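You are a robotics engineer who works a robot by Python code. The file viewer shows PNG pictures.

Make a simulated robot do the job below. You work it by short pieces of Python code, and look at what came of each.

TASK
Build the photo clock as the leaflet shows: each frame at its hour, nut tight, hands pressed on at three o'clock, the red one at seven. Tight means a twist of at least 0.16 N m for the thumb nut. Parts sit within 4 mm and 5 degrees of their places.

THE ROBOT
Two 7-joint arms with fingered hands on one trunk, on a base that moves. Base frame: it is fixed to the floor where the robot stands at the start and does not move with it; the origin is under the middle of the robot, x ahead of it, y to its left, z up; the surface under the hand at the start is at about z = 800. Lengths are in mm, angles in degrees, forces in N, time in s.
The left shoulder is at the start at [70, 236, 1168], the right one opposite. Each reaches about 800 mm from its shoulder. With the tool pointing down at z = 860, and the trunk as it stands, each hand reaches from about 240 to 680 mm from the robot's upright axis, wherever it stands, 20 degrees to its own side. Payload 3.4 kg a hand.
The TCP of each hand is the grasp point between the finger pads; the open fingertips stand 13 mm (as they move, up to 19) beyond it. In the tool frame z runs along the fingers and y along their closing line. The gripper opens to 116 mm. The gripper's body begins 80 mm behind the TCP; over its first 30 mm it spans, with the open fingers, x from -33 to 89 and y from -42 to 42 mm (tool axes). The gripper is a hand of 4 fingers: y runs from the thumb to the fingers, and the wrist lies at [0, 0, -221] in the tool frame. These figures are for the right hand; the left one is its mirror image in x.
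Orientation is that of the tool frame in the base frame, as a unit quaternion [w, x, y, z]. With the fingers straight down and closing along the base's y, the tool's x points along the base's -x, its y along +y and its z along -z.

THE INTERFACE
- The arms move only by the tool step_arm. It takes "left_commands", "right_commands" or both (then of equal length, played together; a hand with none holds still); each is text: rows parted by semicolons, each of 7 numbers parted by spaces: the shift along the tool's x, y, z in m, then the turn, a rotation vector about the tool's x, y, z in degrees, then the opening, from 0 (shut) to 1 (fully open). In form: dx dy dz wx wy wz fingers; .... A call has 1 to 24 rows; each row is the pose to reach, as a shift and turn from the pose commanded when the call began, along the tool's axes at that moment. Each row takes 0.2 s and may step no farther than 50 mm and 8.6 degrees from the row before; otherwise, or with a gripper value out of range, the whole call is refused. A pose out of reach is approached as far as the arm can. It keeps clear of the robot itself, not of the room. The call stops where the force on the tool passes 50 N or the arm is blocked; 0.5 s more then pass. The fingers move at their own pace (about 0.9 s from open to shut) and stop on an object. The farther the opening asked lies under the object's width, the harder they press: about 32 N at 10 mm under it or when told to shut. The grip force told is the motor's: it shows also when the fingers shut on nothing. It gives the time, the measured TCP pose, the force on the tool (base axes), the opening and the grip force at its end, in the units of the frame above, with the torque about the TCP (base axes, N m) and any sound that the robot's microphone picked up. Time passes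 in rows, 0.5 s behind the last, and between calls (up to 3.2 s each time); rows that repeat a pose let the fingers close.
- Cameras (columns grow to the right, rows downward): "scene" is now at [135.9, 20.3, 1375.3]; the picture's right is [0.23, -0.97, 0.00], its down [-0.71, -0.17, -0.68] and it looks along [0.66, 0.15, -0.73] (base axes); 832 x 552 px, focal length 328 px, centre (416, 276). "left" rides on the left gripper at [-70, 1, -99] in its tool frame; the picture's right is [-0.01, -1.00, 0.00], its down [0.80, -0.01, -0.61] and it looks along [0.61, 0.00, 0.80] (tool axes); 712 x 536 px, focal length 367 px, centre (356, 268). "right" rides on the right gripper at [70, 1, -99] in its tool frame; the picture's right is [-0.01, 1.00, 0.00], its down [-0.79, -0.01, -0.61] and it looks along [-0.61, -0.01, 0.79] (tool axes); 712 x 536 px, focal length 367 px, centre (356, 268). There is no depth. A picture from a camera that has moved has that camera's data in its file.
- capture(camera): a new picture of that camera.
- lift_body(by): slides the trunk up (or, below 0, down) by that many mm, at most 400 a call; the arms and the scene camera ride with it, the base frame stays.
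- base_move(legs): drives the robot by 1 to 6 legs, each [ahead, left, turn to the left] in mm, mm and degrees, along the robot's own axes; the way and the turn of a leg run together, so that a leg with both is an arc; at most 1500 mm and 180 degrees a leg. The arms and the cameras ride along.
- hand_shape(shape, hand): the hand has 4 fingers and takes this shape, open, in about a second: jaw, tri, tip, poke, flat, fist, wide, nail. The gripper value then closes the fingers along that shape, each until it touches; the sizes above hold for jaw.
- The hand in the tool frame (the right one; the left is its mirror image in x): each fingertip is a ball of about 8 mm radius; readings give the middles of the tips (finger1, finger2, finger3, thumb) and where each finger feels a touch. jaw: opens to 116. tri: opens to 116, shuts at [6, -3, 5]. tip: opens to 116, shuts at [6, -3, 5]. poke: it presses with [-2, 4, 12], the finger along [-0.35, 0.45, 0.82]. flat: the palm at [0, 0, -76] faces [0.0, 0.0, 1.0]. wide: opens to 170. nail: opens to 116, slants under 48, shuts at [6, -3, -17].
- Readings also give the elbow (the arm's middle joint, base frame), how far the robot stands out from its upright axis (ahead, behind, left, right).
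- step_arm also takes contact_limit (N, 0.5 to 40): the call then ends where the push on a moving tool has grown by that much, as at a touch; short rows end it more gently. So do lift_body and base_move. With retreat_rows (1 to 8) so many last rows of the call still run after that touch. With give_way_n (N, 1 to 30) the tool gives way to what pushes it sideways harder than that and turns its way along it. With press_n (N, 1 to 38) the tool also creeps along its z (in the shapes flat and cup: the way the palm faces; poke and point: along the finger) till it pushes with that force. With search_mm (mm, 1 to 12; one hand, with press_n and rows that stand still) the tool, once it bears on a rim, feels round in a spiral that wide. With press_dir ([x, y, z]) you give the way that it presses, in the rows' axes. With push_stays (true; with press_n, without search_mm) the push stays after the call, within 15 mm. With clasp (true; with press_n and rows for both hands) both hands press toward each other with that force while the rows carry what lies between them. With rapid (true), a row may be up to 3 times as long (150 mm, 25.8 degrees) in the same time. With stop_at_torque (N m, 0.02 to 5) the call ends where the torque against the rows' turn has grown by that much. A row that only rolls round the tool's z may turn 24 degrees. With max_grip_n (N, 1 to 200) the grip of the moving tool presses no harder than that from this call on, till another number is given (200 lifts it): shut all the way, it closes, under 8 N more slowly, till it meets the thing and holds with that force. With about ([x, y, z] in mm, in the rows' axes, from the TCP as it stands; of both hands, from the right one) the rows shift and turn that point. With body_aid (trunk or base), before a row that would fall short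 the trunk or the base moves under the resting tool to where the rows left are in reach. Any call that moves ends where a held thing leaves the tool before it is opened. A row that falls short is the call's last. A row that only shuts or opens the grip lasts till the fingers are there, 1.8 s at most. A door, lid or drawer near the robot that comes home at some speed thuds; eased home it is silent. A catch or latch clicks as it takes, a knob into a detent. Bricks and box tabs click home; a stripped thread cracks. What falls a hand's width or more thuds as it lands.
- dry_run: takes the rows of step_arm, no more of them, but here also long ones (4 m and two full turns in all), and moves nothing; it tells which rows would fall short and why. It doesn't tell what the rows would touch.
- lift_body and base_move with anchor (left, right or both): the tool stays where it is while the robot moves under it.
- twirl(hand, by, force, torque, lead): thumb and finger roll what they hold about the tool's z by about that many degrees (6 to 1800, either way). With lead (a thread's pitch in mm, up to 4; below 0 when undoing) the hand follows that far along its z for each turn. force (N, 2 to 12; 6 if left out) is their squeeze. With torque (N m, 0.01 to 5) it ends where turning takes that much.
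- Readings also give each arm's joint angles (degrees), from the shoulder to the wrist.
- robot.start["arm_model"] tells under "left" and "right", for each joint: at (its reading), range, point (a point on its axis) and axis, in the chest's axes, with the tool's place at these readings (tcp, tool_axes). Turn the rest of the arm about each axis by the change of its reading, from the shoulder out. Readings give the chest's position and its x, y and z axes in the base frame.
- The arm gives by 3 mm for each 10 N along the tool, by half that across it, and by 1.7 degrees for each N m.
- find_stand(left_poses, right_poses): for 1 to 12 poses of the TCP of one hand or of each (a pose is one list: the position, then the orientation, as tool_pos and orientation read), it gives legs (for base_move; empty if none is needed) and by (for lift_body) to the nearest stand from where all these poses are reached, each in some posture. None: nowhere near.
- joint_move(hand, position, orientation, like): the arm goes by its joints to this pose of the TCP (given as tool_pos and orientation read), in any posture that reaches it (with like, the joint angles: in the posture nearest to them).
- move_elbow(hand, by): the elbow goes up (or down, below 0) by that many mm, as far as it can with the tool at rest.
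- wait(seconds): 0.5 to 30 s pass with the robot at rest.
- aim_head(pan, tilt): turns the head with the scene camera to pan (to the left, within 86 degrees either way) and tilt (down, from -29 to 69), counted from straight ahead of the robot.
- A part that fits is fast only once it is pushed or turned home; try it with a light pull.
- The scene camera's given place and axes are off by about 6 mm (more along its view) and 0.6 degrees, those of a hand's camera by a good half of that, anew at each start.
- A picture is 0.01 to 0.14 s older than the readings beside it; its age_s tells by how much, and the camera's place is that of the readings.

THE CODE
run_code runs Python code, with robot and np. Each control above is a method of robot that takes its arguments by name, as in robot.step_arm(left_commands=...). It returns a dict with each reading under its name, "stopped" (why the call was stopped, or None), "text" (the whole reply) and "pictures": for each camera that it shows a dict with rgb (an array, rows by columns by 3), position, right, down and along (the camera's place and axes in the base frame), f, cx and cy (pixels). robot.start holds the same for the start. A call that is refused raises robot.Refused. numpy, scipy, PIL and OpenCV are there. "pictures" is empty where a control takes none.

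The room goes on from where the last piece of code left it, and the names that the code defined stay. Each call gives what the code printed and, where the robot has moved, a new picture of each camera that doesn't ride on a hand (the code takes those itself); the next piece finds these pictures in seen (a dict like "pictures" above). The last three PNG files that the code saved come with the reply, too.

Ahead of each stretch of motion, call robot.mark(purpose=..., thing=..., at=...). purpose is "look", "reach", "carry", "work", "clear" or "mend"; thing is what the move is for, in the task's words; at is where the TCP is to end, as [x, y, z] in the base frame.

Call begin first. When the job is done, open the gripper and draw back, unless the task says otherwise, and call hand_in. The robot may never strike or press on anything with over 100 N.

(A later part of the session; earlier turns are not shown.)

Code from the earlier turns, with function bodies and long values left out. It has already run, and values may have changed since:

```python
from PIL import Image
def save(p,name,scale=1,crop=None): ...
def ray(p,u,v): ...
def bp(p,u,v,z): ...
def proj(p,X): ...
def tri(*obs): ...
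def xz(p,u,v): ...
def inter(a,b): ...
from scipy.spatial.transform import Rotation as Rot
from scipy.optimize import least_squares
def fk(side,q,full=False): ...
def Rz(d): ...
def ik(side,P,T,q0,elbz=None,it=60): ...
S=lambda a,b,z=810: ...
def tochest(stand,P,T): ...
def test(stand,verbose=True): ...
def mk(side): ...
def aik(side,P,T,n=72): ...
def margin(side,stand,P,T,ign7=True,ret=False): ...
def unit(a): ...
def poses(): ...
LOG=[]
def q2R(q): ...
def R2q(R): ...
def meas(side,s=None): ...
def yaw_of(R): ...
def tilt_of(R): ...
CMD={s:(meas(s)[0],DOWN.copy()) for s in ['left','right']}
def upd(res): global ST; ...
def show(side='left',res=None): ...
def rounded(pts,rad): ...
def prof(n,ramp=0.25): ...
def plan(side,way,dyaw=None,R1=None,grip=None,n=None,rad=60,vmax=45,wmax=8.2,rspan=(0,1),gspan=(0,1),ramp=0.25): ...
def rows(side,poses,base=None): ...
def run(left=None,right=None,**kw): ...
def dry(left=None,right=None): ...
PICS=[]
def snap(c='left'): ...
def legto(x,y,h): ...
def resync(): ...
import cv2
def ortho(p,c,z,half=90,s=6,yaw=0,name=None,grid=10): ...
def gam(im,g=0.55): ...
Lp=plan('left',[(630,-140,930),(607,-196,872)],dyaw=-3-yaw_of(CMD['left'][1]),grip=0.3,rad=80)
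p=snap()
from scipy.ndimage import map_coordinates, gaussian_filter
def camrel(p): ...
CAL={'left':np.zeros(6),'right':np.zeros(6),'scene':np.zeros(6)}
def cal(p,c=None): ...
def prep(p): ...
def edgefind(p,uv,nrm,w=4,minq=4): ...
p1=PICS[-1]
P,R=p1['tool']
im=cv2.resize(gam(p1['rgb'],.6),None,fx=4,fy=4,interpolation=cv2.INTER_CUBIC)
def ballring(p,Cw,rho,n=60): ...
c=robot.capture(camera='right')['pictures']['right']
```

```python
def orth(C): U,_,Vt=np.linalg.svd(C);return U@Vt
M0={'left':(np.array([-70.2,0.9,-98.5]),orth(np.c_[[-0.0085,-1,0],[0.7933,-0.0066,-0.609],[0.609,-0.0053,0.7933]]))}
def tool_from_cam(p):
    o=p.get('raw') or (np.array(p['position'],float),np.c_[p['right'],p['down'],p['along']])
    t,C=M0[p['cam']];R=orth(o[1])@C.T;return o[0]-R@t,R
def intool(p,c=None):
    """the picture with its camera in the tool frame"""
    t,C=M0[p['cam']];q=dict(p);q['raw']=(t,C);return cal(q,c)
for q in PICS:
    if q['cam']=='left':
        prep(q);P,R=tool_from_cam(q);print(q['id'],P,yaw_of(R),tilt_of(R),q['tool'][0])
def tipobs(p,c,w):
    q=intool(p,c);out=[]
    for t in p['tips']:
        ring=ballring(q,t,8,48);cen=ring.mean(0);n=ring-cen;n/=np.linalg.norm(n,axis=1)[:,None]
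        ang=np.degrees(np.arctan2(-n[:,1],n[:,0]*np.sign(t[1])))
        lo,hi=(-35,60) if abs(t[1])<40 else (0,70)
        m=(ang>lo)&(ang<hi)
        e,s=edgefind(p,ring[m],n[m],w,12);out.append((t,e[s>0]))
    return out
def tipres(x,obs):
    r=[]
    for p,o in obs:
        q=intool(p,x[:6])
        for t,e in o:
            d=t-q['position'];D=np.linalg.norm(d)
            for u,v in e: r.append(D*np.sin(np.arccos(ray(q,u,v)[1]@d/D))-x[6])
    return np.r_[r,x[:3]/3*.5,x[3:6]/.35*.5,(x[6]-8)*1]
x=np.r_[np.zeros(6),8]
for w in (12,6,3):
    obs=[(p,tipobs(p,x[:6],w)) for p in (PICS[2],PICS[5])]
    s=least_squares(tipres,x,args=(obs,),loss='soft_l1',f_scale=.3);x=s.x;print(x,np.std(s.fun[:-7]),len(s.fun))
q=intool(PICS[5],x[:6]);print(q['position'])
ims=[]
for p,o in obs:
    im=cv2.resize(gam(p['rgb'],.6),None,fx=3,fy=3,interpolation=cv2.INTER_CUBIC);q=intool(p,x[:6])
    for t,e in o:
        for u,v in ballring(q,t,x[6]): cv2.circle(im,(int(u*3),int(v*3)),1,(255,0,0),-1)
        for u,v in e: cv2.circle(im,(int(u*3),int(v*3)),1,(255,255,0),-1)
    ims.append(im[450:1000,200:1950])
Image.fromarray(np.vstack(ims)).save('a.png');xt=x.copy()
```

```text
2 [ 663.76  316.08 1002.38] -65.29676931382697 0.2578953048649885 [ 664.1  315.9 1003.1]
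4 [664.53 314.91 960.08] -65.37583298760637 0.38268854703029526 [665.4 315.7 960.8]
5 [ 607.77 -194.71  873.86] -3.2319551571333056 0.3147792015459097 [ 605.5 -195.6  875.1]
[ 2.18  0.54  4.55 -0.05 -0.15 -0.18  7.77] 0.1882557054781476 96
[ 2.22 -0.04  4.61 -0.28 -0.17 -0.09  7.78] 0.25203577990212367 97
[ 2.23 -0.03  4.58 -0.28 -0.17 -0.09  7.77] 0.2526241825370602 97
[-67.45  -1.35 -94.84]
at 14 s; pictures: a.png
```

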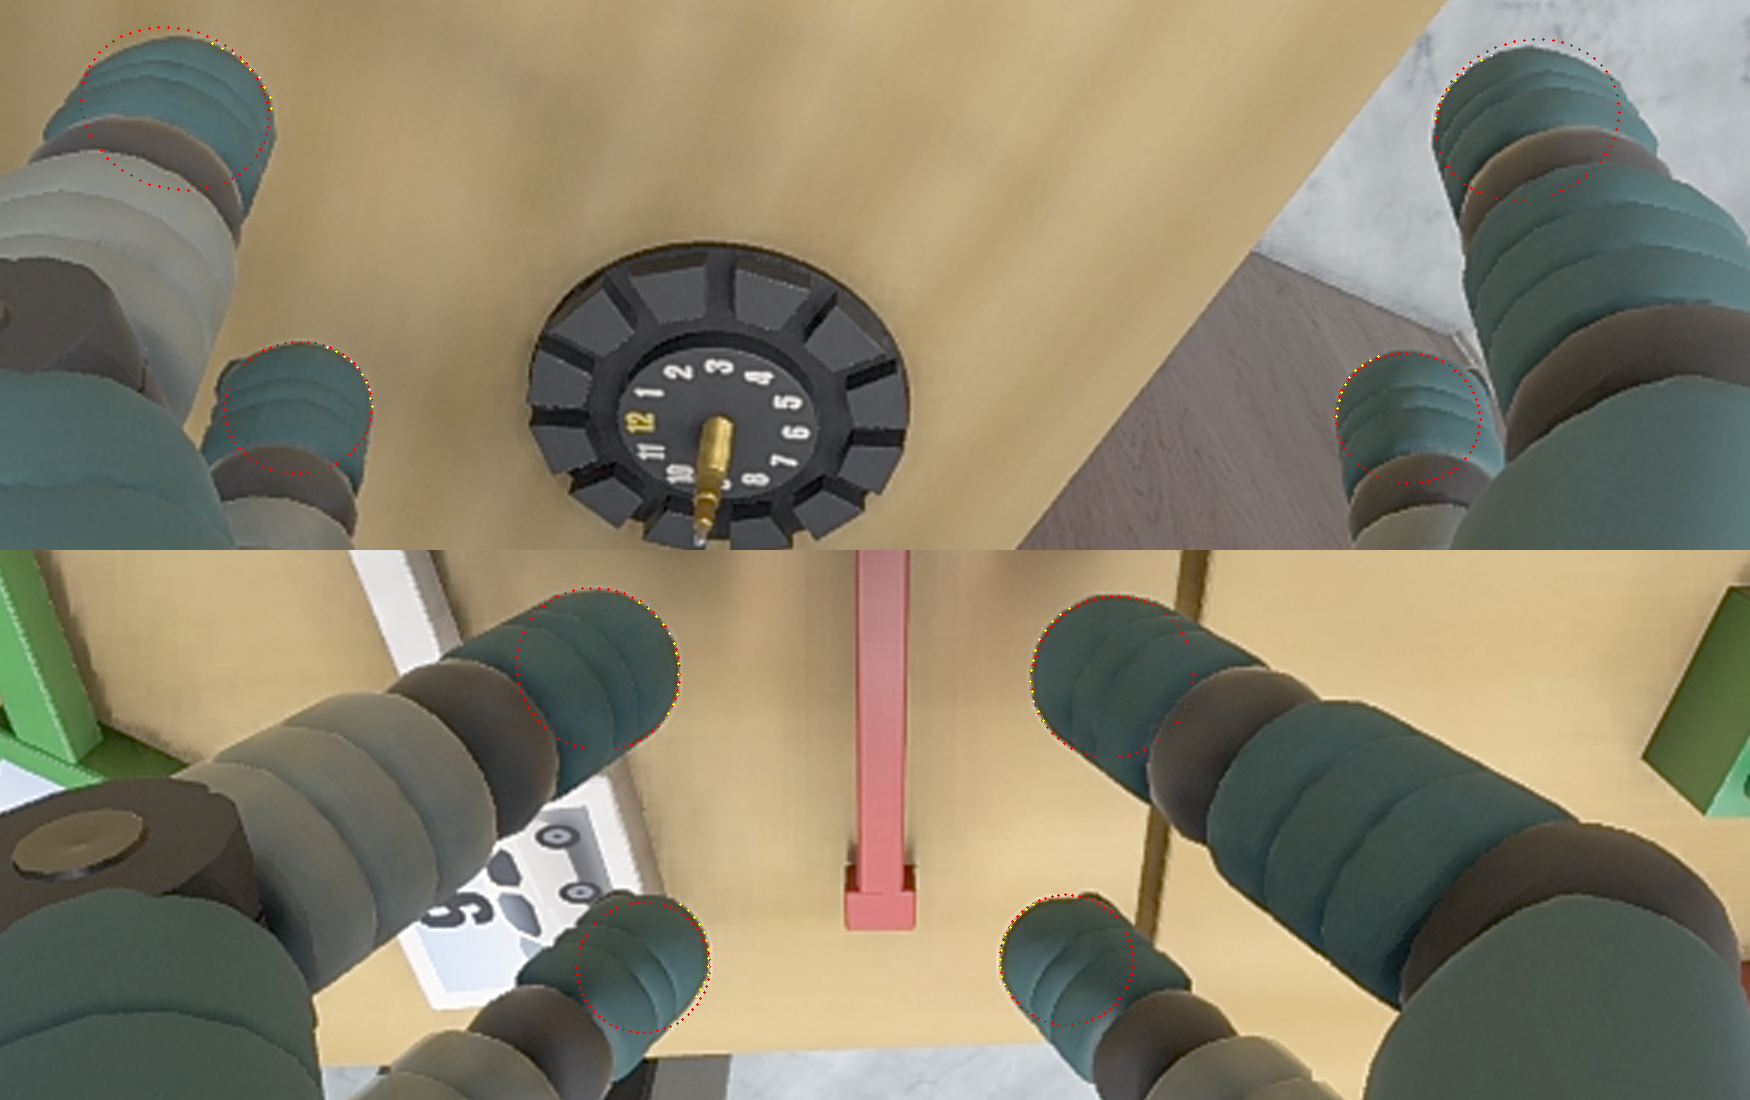

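```python
CAL['left']=xt[:6].copy()
p=PICS[5];save(gam(p['rgb'],.7),'a.png',5,(0,0,300,310))
pc=cal(p);_=ortho(pc,(607,-196),808,name='b.png')
pr=dict(p_right,cam='right')
for nm,a,b in [('red T outer corners',(697/2,552/2),(200+185/4,228/4)),('',(744/2,552/2),(200+132/4,228/4)),('red head',(603/2,194/2),(200+292/4,592/4)),('',(843/2,194/2),(200+123/4,590/4)),('white T',(240/2,18/2),(200+502/4,695/4)),('',(305/2,9/2),(200+459/4,697/4))]:
    print(nm,tri((pc,*a),(pr,*b)))
```

```text
red T outer corners (array([ 547.54, -188.16,  811.26]), [1.433235148458487, 0.8816483182575264])
 (array([ 547.4 , -201.17,  811.84]), [1.3189520558075551, 0.8129421080743783])
red head (array([ 639.78, -175.01,  809.  ]), [1.35526016697215, 0.4920095949299574])
 (array([ 638.03, -222.93,  811.58]), [1.387584094937208, 0.5440093044123612])
white T (array([ 671.48, -115.65,  810.18]), [0.5014811773069489, 0.11561518031830945])
 (array([ 671.93, -128.32,  811.07]), [1.8786318737165044, 0.4234066126383533])
at 14 s; pictures: a.png, b.png
```

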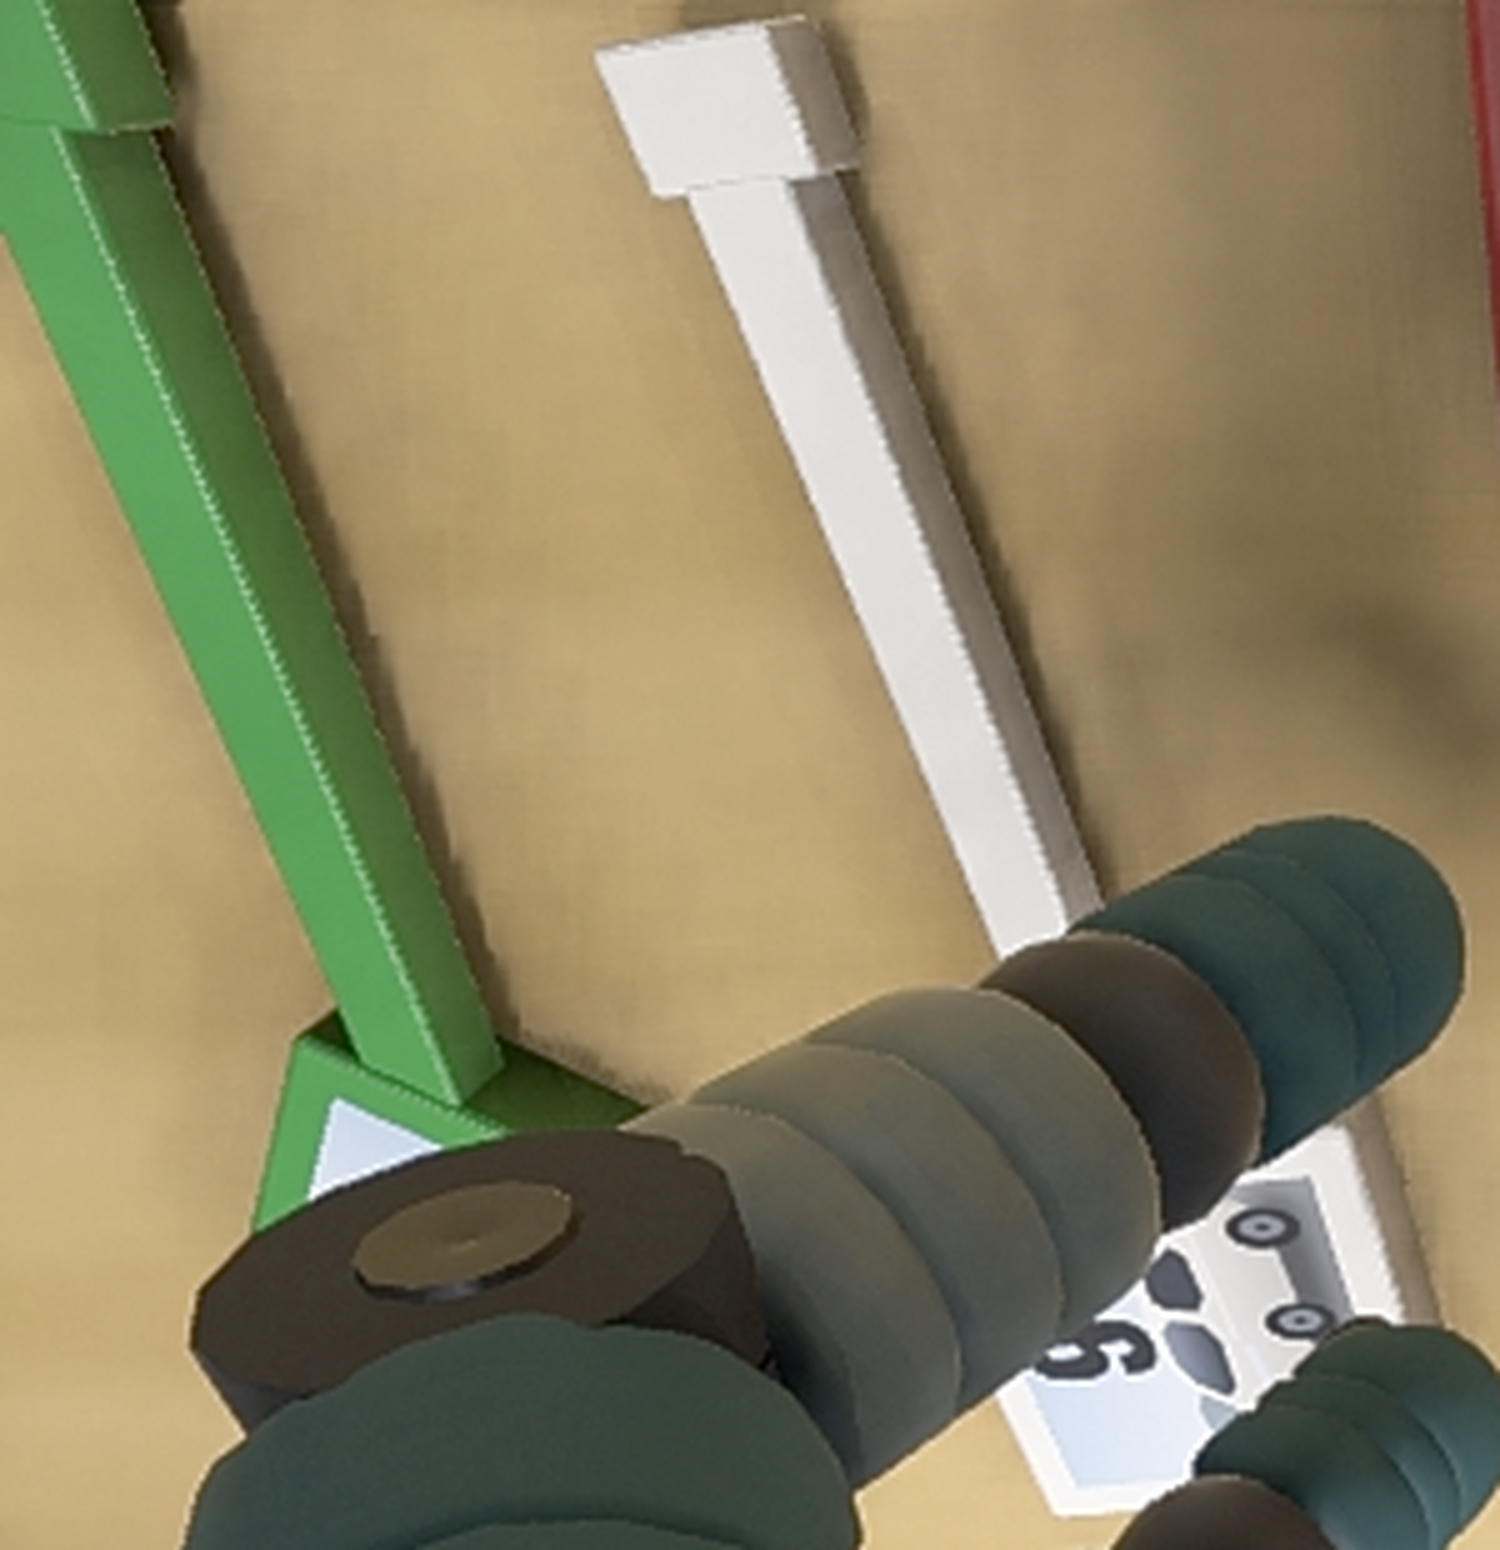

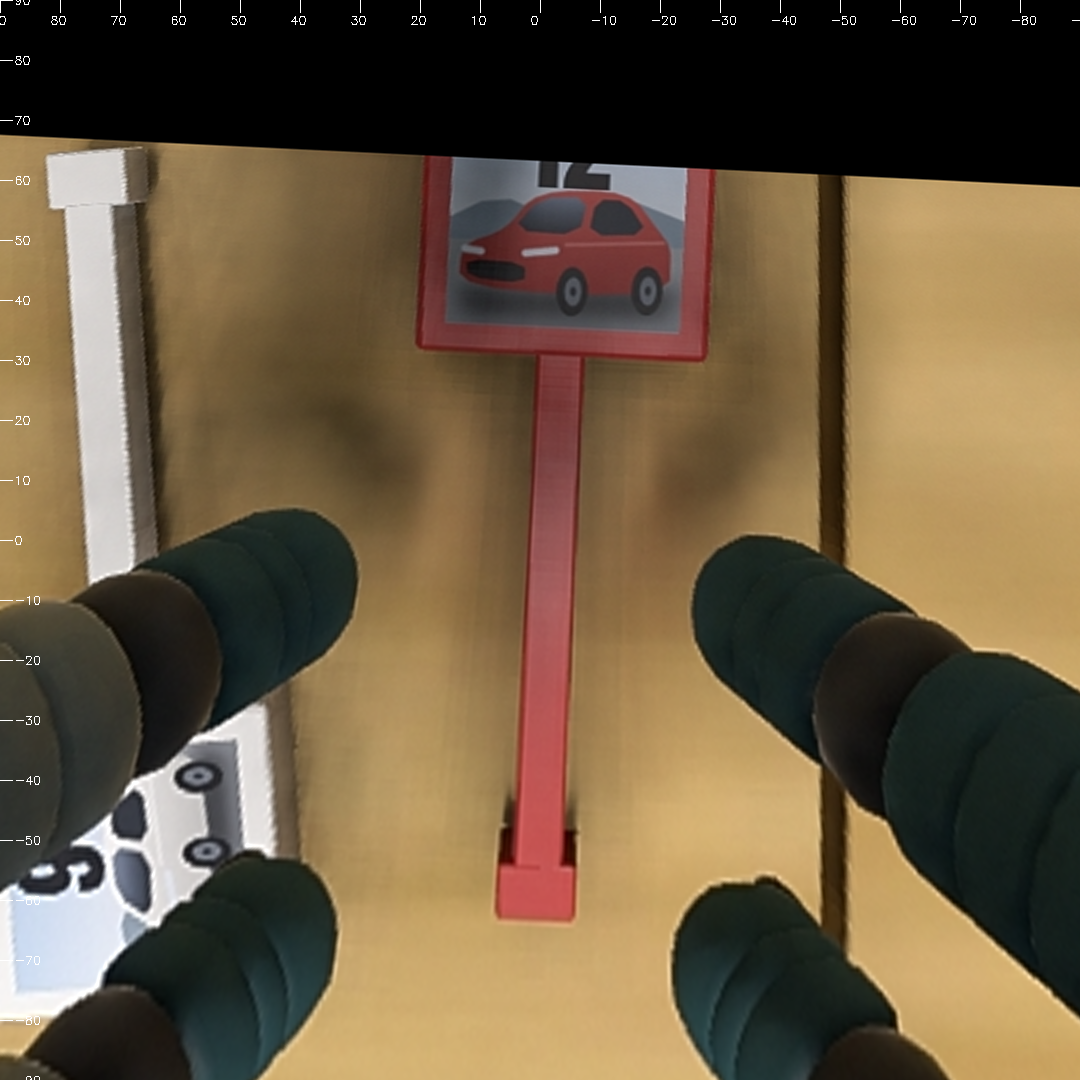

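```python
def onx(q,u,v,x):
    o,d=ray(q,u,v);return o+d*(x-o[0])/d[0]
print(onx(intool(PICS[5]),187/2,495/2,-31),onx(intool(PICS[2]),92/2,520/2,-31))
def fingermask(p,grow=2):
    """pixels that the jaw-shaped fingers and palm cover"""
    q=intool(p);m=np.zeros(p['rgb'].shape[:2],np.uint8)
    for t in p['tips']:
        sg=np.sign(t[1]);a=abs(t[1]);kn=np.array([t[0],sg*np.interp(a,[8,25,66],[44,54,65]),np.interp(a,[8,25,66],[-26,-31,-40])]);ba=np.array([t[0],sg*32,-76])
        for A,B,r0,r1 in ((t,kn,8.5,13),(kn,ba,13,13)):
            for s in np.linspace(0,1,14):
                ring=ballring(q,A+(B-A)*s,r0+(r1-r0)*s,20);cv2.fillConvexPoly(m,np.clip(ring,-3000,3000).astype(np.int32),1)
    m[490:]=1
    return cv2.dilate(m,np.ones((2*grow+1,2*grow+1),np.uint8))>0
def prism(poly,zt,zb,campos,skip=(),step=2.0,inset=1.0,bottom=True):
    """sample points and tangents on a prism's edges; poly counter-clockwise seen from above"""
    X=[];T=[];K=[]
    for i in range(len(poly)):
        if i in skip: continue
        a,b=np.array(poly[i],float),np.array(poly[(i+1)%len(poly)],float);L=np.linalg.norm(b-a);t=(b-a)/L;n=np.array([t[1],-t[0]])
        ss=np.linspace(inset,L-inset,max(2,int(L/step)))
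        vis=(campos[:2]-a)@n/(campos[2]-zt)*(zt-zb)
        for z in ([zt] if vis<0.1 else (([zb] if bottom else []) if vis<1.2 else ([zt,zb] if bottom else [zt]))):
            for s in ss: X.append([*(a+t*s),z]);T.append([*t,0])
    return np.array(X).reshape(-1,3),np.array(T).reshape(-1,3)
FD=dict(tw=6.5,tl=9.,sw=3.9,hc=115.,hh=24.)
def frame_pts(k,cam,part='all'):
    tw,tl,sw,hc,hh=[FD[a] for a in('tw','tl','sw','hc','hh')]
    end=hc-35 if k%3 else hc-hh-2
    A=prism([(0,-tw),(tl,-tw),(tl,tw),(0,tw)],11,3,cam,skip=(1,),step=1.2)
    B=prism([(tl+6,-sw),(end,-sw),(end,sw),(tl+6,sw)],11,3,cam,skip=(1,3))
    R=Rz(30*k)[:2,:2];H=prism([np.array([hc,0])+R@np.array(c)*hh for c in[(-1,-1),(1,-1),(1,1),(-1,1)]],12,0,cam,bottom=False)
    m=~((H[0][:,0]<hc)&(abs(H[0][:,1])<7))
    parts=[A,B,(H[0][m],H[1][m])]
    return np.vstack([a[0] for a in parts]),np.vstack([a[1] for a in parts])
def pose_of(x):
    """x = position, yaw, pitch, roll"""
    x=np.r_[x,np.zeros(6-len(x))];return x[:3],Rz(x[3])@Rot.from_euler('yx',x[4:6],degrees=True).as_matrix()
def fitmodel(p,ptsfn,x0,free=(0,1,3),ws=(8,5,3,2),mask=None,prior=None,minq=5,draw=None,scale=3,fs=0.5):
    x=np.r_[np.array(x0,float),np.zeros(6-len(x0))];free=list(free);x00=x.copy()
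    for w in ws:
        t,R=pose_of(x);X,T=ptsfn(R.T@(p['position']-t))
        uv=proj(p,X@R.T+t);d=proj(p,(X+T*.5)@R.T+t)-uv;d/=np.linalg.norm(d,axis=1)[:,None];n=np.c_[-d[:,1],d[:,0]]
        e,sg=edgefind(p,uv,n,w,minq);ok=sg>0
        if mask is not None:
            for pts in (uv,e):
                iu=np.clip(pts.astype(int),0,[mask.shape[1]-1,mask.shape[0]-1]);ok&=~mask[iu[:,1],iu[:,0]]
        wt=np.clip(sg[ok]/20,.3,1)
        def f(y):
            z=x.copy();z[free]=y;t,R=pose_of(z);r=((proj(p,X[ok]@R.T+t)-e[ok])*n[ok]).sum(1)*wt
            return np.r_[r,[(z[i]-x00[i])/s for i,s in (prior or {}).items()]]
        s=least_squares(f,x[free],loss='cauchy',f_scale=max(fs,w/4));x[free]=s.x
    info=(int(ok.sum()),round(float(np.median(np.abs(s.fun))),2))
    if draw:
        t,R=pose_of(x);uv=proj(p,X@R.T+t);im=cv2.resize(gam(p['rgb'],.7),None,fx=scale,fy=scale,interpolation=cv2.INTER_CUBIC)
        for (u,v),o in zip(uv,ok): cv2.circle(im,(int(u*scale),int(v*scale)),1,(0,255,255) if o else (255,0,255),-1)
        lo=np.clip(uv.min(0)-40,0,None)*scale;hi=(uv.max(0)+40)*scale
        Image.fromarray(im[int(lo[1]):int(hi[1]),int(lo[0]):int(hi[0])]).save(draw)
    return x,info
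p=PICS[5];pc=cal(p);fm=fingermask(p)
x,info=fitmodel(pc,lambda c:frame_pts(12,c),[547.5,-194.6,800,-2.5],mask=fm,draw='a.png');print(x,info)
x2,info=fitmodel(pc,lambda c:frame_pts(12,c),x,free=(0,1,2,3),ws=(3,2),mask=fm);print(x2,info)
o=p['rgb'].copy();o[fm]=o[fm]//2+[100,0,0];save(o,'b.png',1.5)
```

```text
[-31.    43.88 -42.67] [-31.    49.6  -46.37]
[ 548.46 -195.4   800.     -2.77    0.      0.  ] (134, 0.7)
[ 547.23 -195.42  794.72   -2.87    0.      0.  ] (126, 0.27)
at 14 s; pictures: a.png, b.png
```

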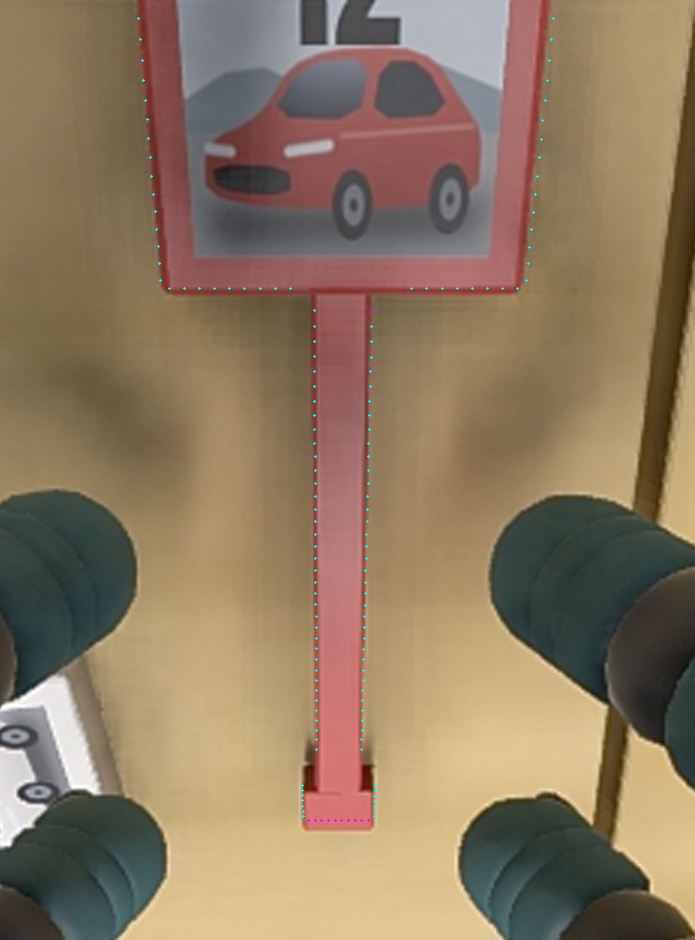

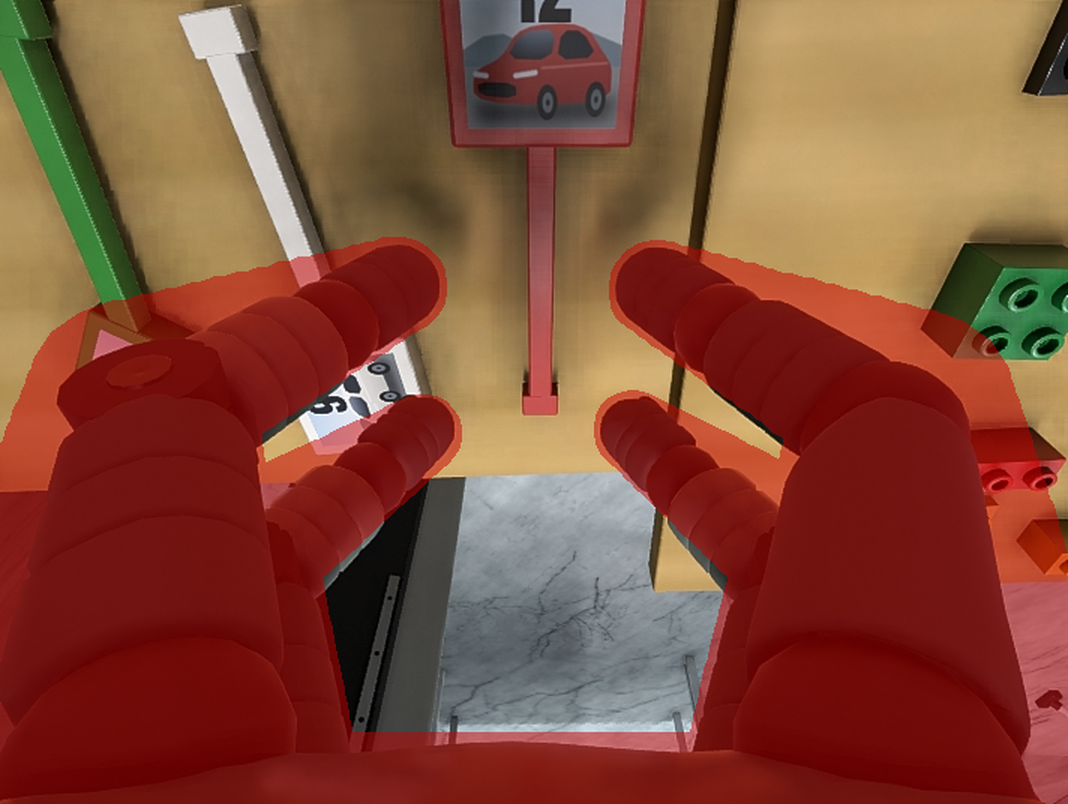

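```python
def fingermask(p,grow=2):
    q=intool(p);m=np.zeros(p['rgb'].shape[:2],np.uint8)
    for t in p['tips']:
        sg=np.sign(t[1]);a=abs(t[1]);kn=np.array([t[0],sg*np.interp(a,[8,25,66],[38,44,50]),np.interp(a,[8,25,66],[-38,-42,-46])]);ba=np.array([t[0],sg*30,-80])
        for A,B,r0,r1 in ((t,kn,8.7,13),(kn,ba,13,13)):
            for s in np.linspace(0,1,14):
                ring=ballring(q,A+(B-A)*s,r0+(r1-r0)*s,20);cv2.fillConvexPoly(m,np.clip(ring,-3000,3000).astype(np.int32),1)
    m[490:]=1
    return cv2.dilate(m,np.ones((2*grow+1,2*grow+1),np.uint8))>0
def wrap(a): return (a+180)%360-180
robot.mark(purpose="reach",thing="frame 12",at=[605,-198,812])
run(plan('left',[(604.6,-199.5,822)],dyaw=0.4,grip=0.2,vmax=18));show()
p=snap();print(tool_from_cam(p)[0])
run(plan('left',[(604.6,-199.5,802)],n=10,ramp=0.01),contact_limit=3);show()
p=snap();print(tool_from_cam(p)[0]);save(p,'a.png',2)
```

```text
t 15.8 stopped: None | pos [ 602.8 -199.1  826.8] yaw -2.75 tilt 0.46 F [0.8, 0.5, 7.8] T [-0.06, -0.13, 0.04] w 20.3 g 0.1
   q [72.9, 6.7, -85.7, 86.4, -107.2, 90.7, 6.6] elbow [626.2, 108.2, 1054.6] chest [229.1, -2.6, 1129.5] tips [[-18.7, 16.0, 3.9], [19.6, 18.1, 4.0], [17.9, -18.2, 4.6], [-19.1, -15.9, 3.8]]
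    {'left_touch': [[-18.4, 17.1, 13.3], None, None, [-18.8, -17.3, 13.0]], "left joints allow a turn about the tool's z of": [180.0, -180.0]}
[ 601.89 -199.27  826.08]
STOPPED stopped in row 2 (left hand): the force on the tool changed by as much as was asked; the commanded pose now lies on the row's line, as far along as the tool got
t 16.7 stopped: stopped in row 2 (left hand): the force on the tool changed by as much as was asked; the commanded pose now lies on the row's line, as far along as the tool got | pos [ 602.2 -200.7  828.2] yaw -2.75 tilt 0.46 F [0.9, 0.7, 3.4] T [-0.09, -0.09, 0.0] w 26.0 g 0.1
   q [73.0, 6.7, -85.6, 86.5, -107.1, 90.7, 6.6] elbow [626.2, 108.2, 1054.6] chest [229.8, -2.6, 1130.7] tips [[-19.2, 22.8, 5.4], [18.3, 19.6, 5.1], [19.8, -19.6, 4.9], [-18.9, -23.7, 5.6]]
    {'left_touch': [None, None, None, [-19.1, -25.3, 13.5]], "left joints allow a turn about the tool's z of": [180.0, -180.0], 'stopped in row 2 (left hand)': "the force on the tool changed by as much as was asked; the commanded pose now lies on the row's line, as far along as the tool got"}
[ 603.65 -199.85  828.37]
at 17 s; pictures: scene, a.png
```

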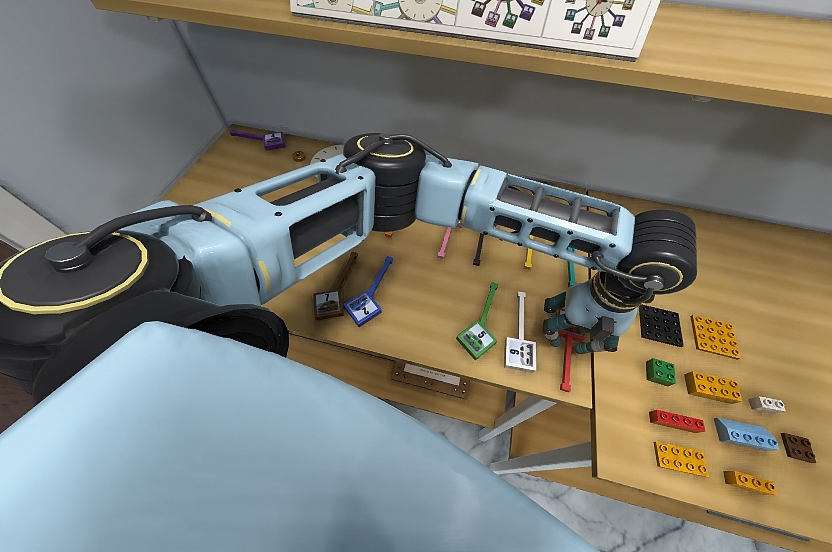

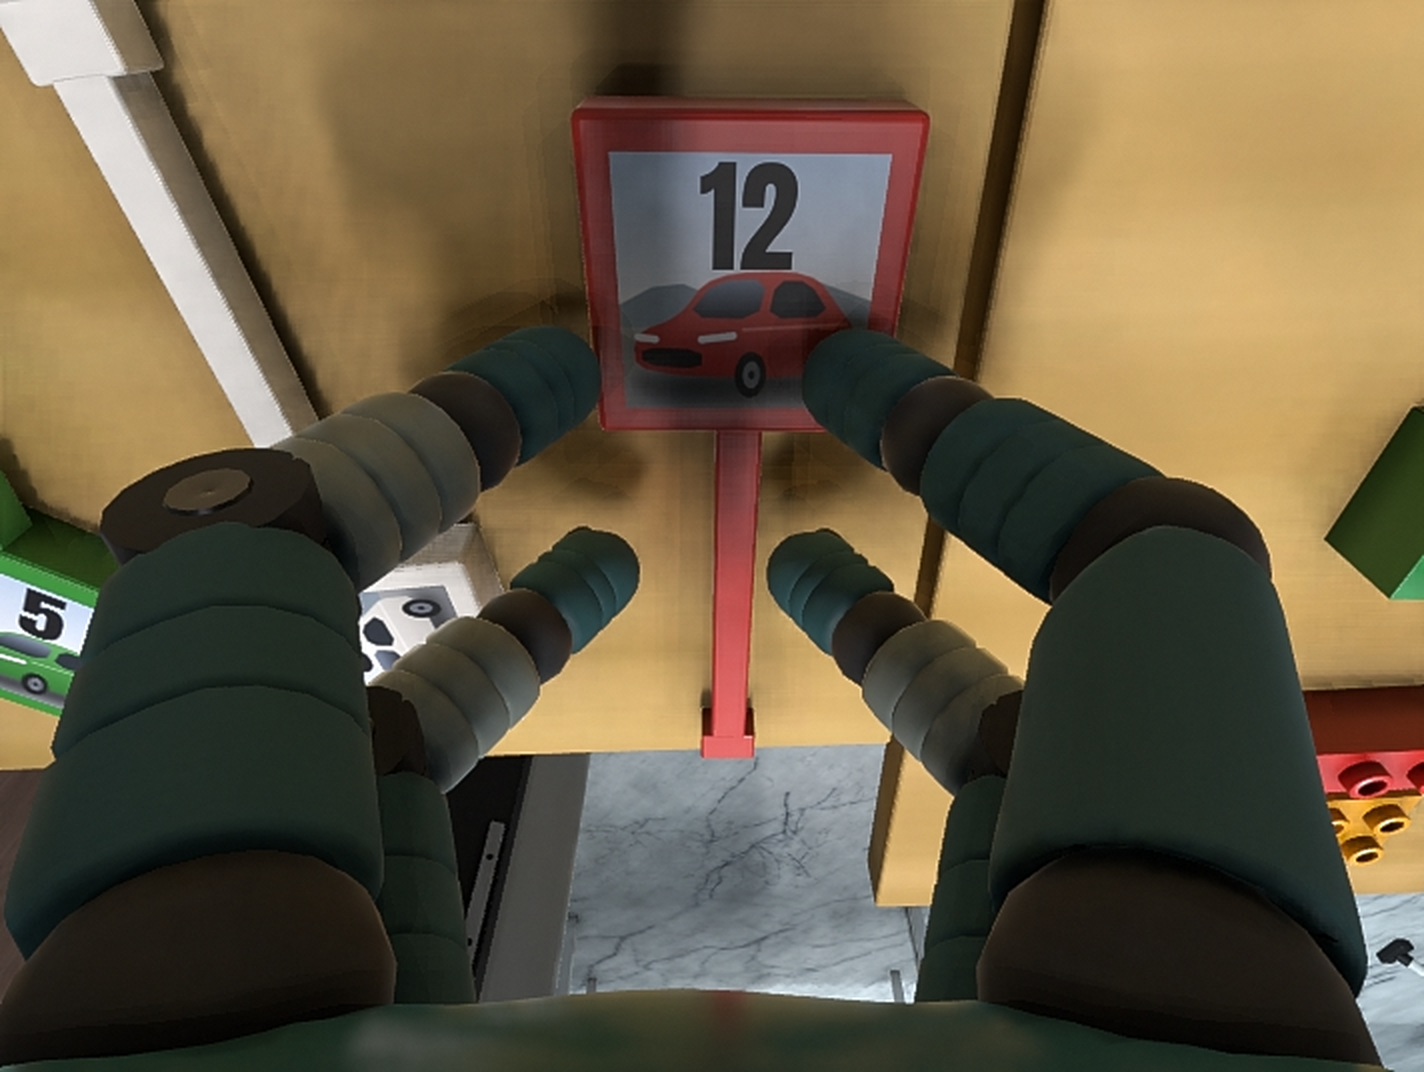

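```python
print(LOG[-2]['text']);print(LOG[-1]['text'])
save(PICS[6],'a.png',1.5)
for i in (6,7):
    p=PICS[i];prep(p);pc=cal(p);_=ortho(pc,(607,-196),812,name='b%d.png'%i,half=110,s=4)
```

```text
t: 15.8
left_tool_pos: [602.8, -199.1, 826.8]
left_orientation: [0.0, 0.024, 1.0, -0.004]
left_contact_force: [0.8, 0.5, 7.8]
left_ft_torque: [-0.06, -0.13, 0.04]
left_gripper_width: 20.3
left_grasp_force: 0.1
left_shape: jaw
left_fingertips: [[-18.7, 16.0, 3.9], [19.6, 18.1, 4.0], [17.9, -18.2, 4.6], [-19.1, -15.9, 3.8]]
left_touch: [[-18.4, 17.1, 13.3], -, -, [-18.8, -17.3, 13.0]]
left_joint angles: [72.9, 6.7, -85.7, 86.4, -107.2, 90.7, 6.6]
left_elbow: [626.2, 108.2, 1054.6]
right_tool_pos: [428.7, -428.9, 1059.2]
right_orientation: [0.001, 0.262, 0.965, -0.001]
right_contact_force: [0.1, -0.7, -0.2]
right_ft_torque: [0.02, 0.01, -0.02]
right_gripper_width: 115.7
right_grasp_force: 0.0
right_shape: jaw
right_fingertips: [[18.6, 66.4, 5.2], [-19.0, 66.3, 5.2], [-18.1, -66.5, 5.1], [19.0, -66.4, 5.5]]
right_joint angles: [118.2, 84.3, -88.4, 124.8, -70.0, 112.3, 144.5]
right_elbow: [163.2, -514.2, 1159.0]
left joints allow a turn about the tool's z of: [180.0, -180.0]
trunk travel left (down, up): [-637.0, 303.0]
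robot x, y, heading: [226.0, 2.1, -20.2]
stands out: [514.0, 263.0, 301.0, 571.0]
chest position: [229.1, -2.6, 1129.5]
chest axes: [[0.9377, -0.3474, -0.0012], [0.3474, 0.9377, 0.001], [0.0008, -0.0014, 1.0]]
head pan, tilt: [35.1, 58.1]
t: 16.7
left_tool_pos: [602.2, -200.7, 828.2]
left_orientation: [0.0, 0.024, 1.0, -0.004]
left_contact_force: [0.9, 0.7, 3.4]
left_ft_torque: [-0.09, -0.09, 0.0]
left_gripper_width: 26.0
left_grasp_force: 0.1
left_shape: jaw
left_fingertips: [[-19.2, 22.8, 5.4], [18.3, 19.6, 5.1], [19.8, -19.6, 4.9], [-18.9, -23.7, 5.6]]
left_touch: [-, -, -, [-19.1, -25.3, 13.5]]
left_joint angles: [73.0, 6.7, -85.6, 86.5, -107.1, 90.7, 6.6]
left_elbow: [626.2, 108.2, 1054.6]
right_tool_pos: [429.6, -430.7, 1059.9]
right_orientation: [0.001, 0.262, 0.965, -0.001]
right_contact_force: [-0.4, 0.1, 0.7]
right_ft_torque: [-0.01, 0.01, 0.0]
right_gripper_width: 115.7
right_grasp_force: 0.1
right_shape: jaw
right_fingertips: [[18.6, 66.4, 5.2], [-19.0, 66.3, 5.2], [-18.1, -66.5, 5.1], [19.0, -66.4, 5.5]]
right_joint angles: [118.2, 84.3, -88.4, 124.7, -70.0, 112.3, 144.4]
right_elbow: [164.8, -517.8, 1156.7]
left joints allow a turn about the tool's z of: [180.0, -180.0]
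trunk travel left (down, up): [-637.0, 303.0]
robot x, y, heading: [226.0, 2.1, -20.2]
stands out: [515.0, 263.0, 300.0, 572.0]
chest position: [229.8, -2.6, 1130.7]
chest axes: [[0.9377, -0.3475, -0.0021], [0.3475, 0.9377, 0.0013], [0.0015, -0.002, 1.0]]
head pan, tilt: [35.1, 58.1]
stopped in row 2 (left hand): the force on the tool changed by as much as was asked; the commanded pose now lies on the row's line, as far along as the tool got
at 17 s; pictures: a.png, b6.png, b7.png
```

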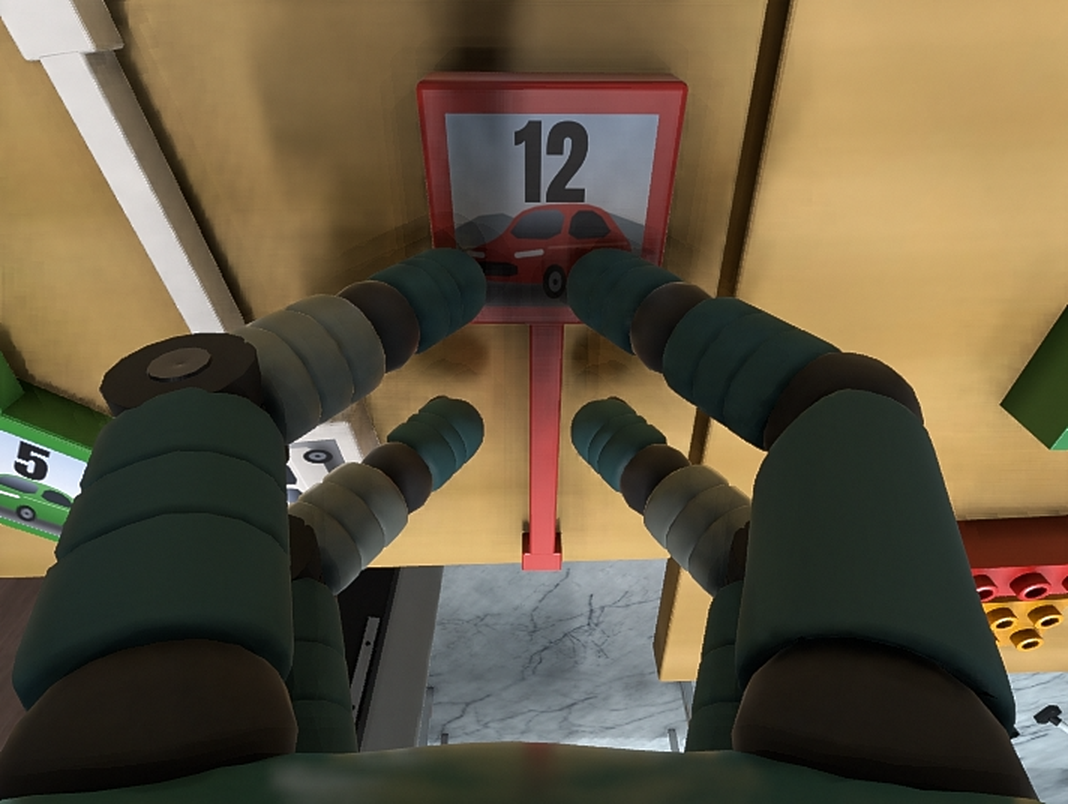

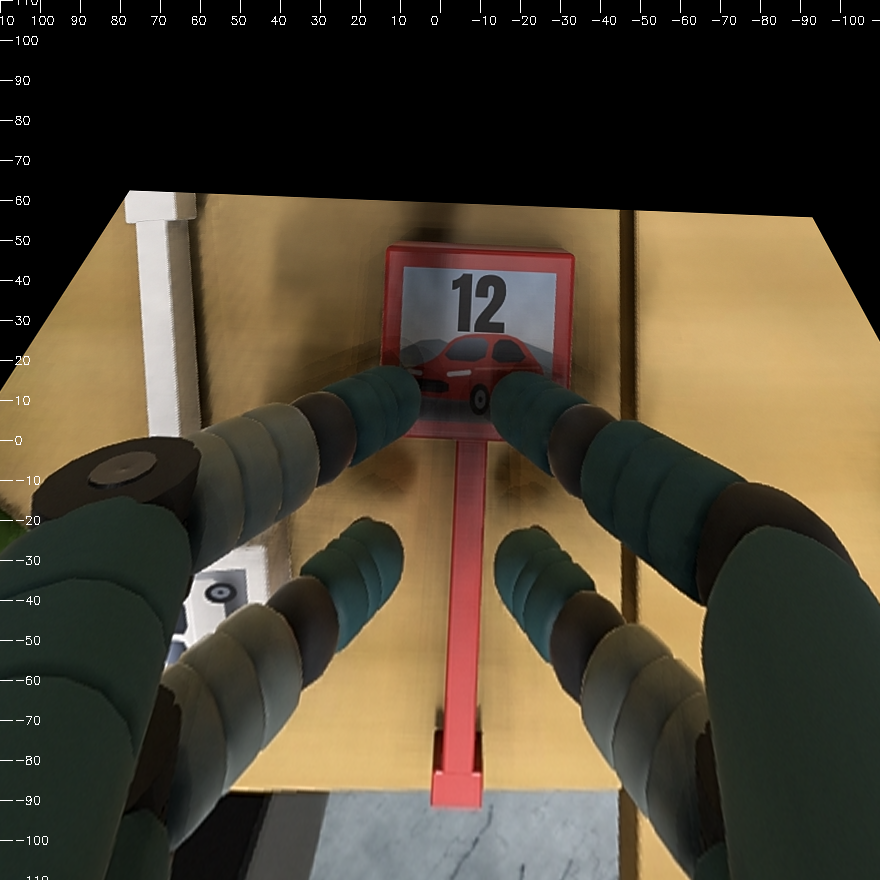

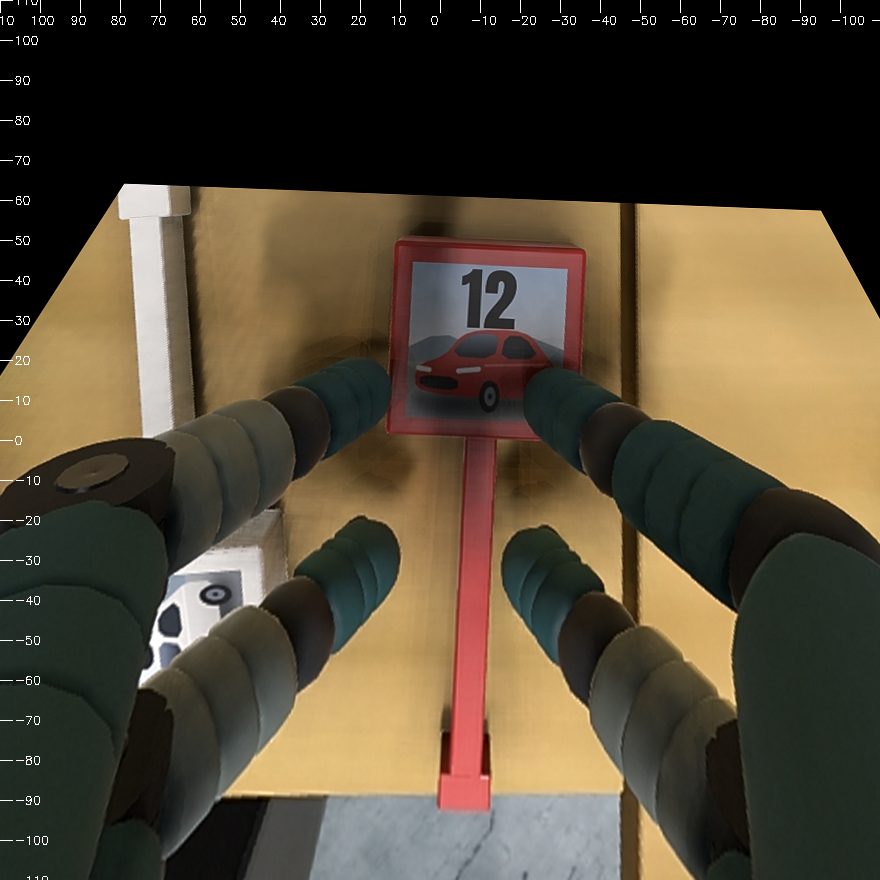

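```python
def ont(q,u,v,z):
    o,d=ray(q,u,v);return o+d*(z-o[2])/d[2]
save(gam(PICS[7]['rgb'],.7),'a.png',6,(270,30,480,240))
save(gam(PICS[7]['rgb'],.7),'b.png',12,(335,325,395,390))
save(gam(PICS[7]['rgb'],.7),'c.png',6,(0,0,200,240))
for i in (6,7):
    p=PICS[i];pc=cal(p);fm=fingermask(p)
    x,info=fitmodel(pc,lambda c:frame_pts(12,c),[516,-201,800,-2.5],free=(0,1,2,3),mask=fm);print(x,info,tool_from_cam(p)[0])
```

```text
[ 515.55 -200.13  798.37   -2.51    0.      0.  ] (146, 0.39) [ 601.89 -199.27  826.08]
[ 516.96 -202.2   799.68   -2.68    0.      0.  ] (154, 0.38) [ 603.65 -199.85  828.37]
at 17 s; pictures: a.png, b.png, c.png
```

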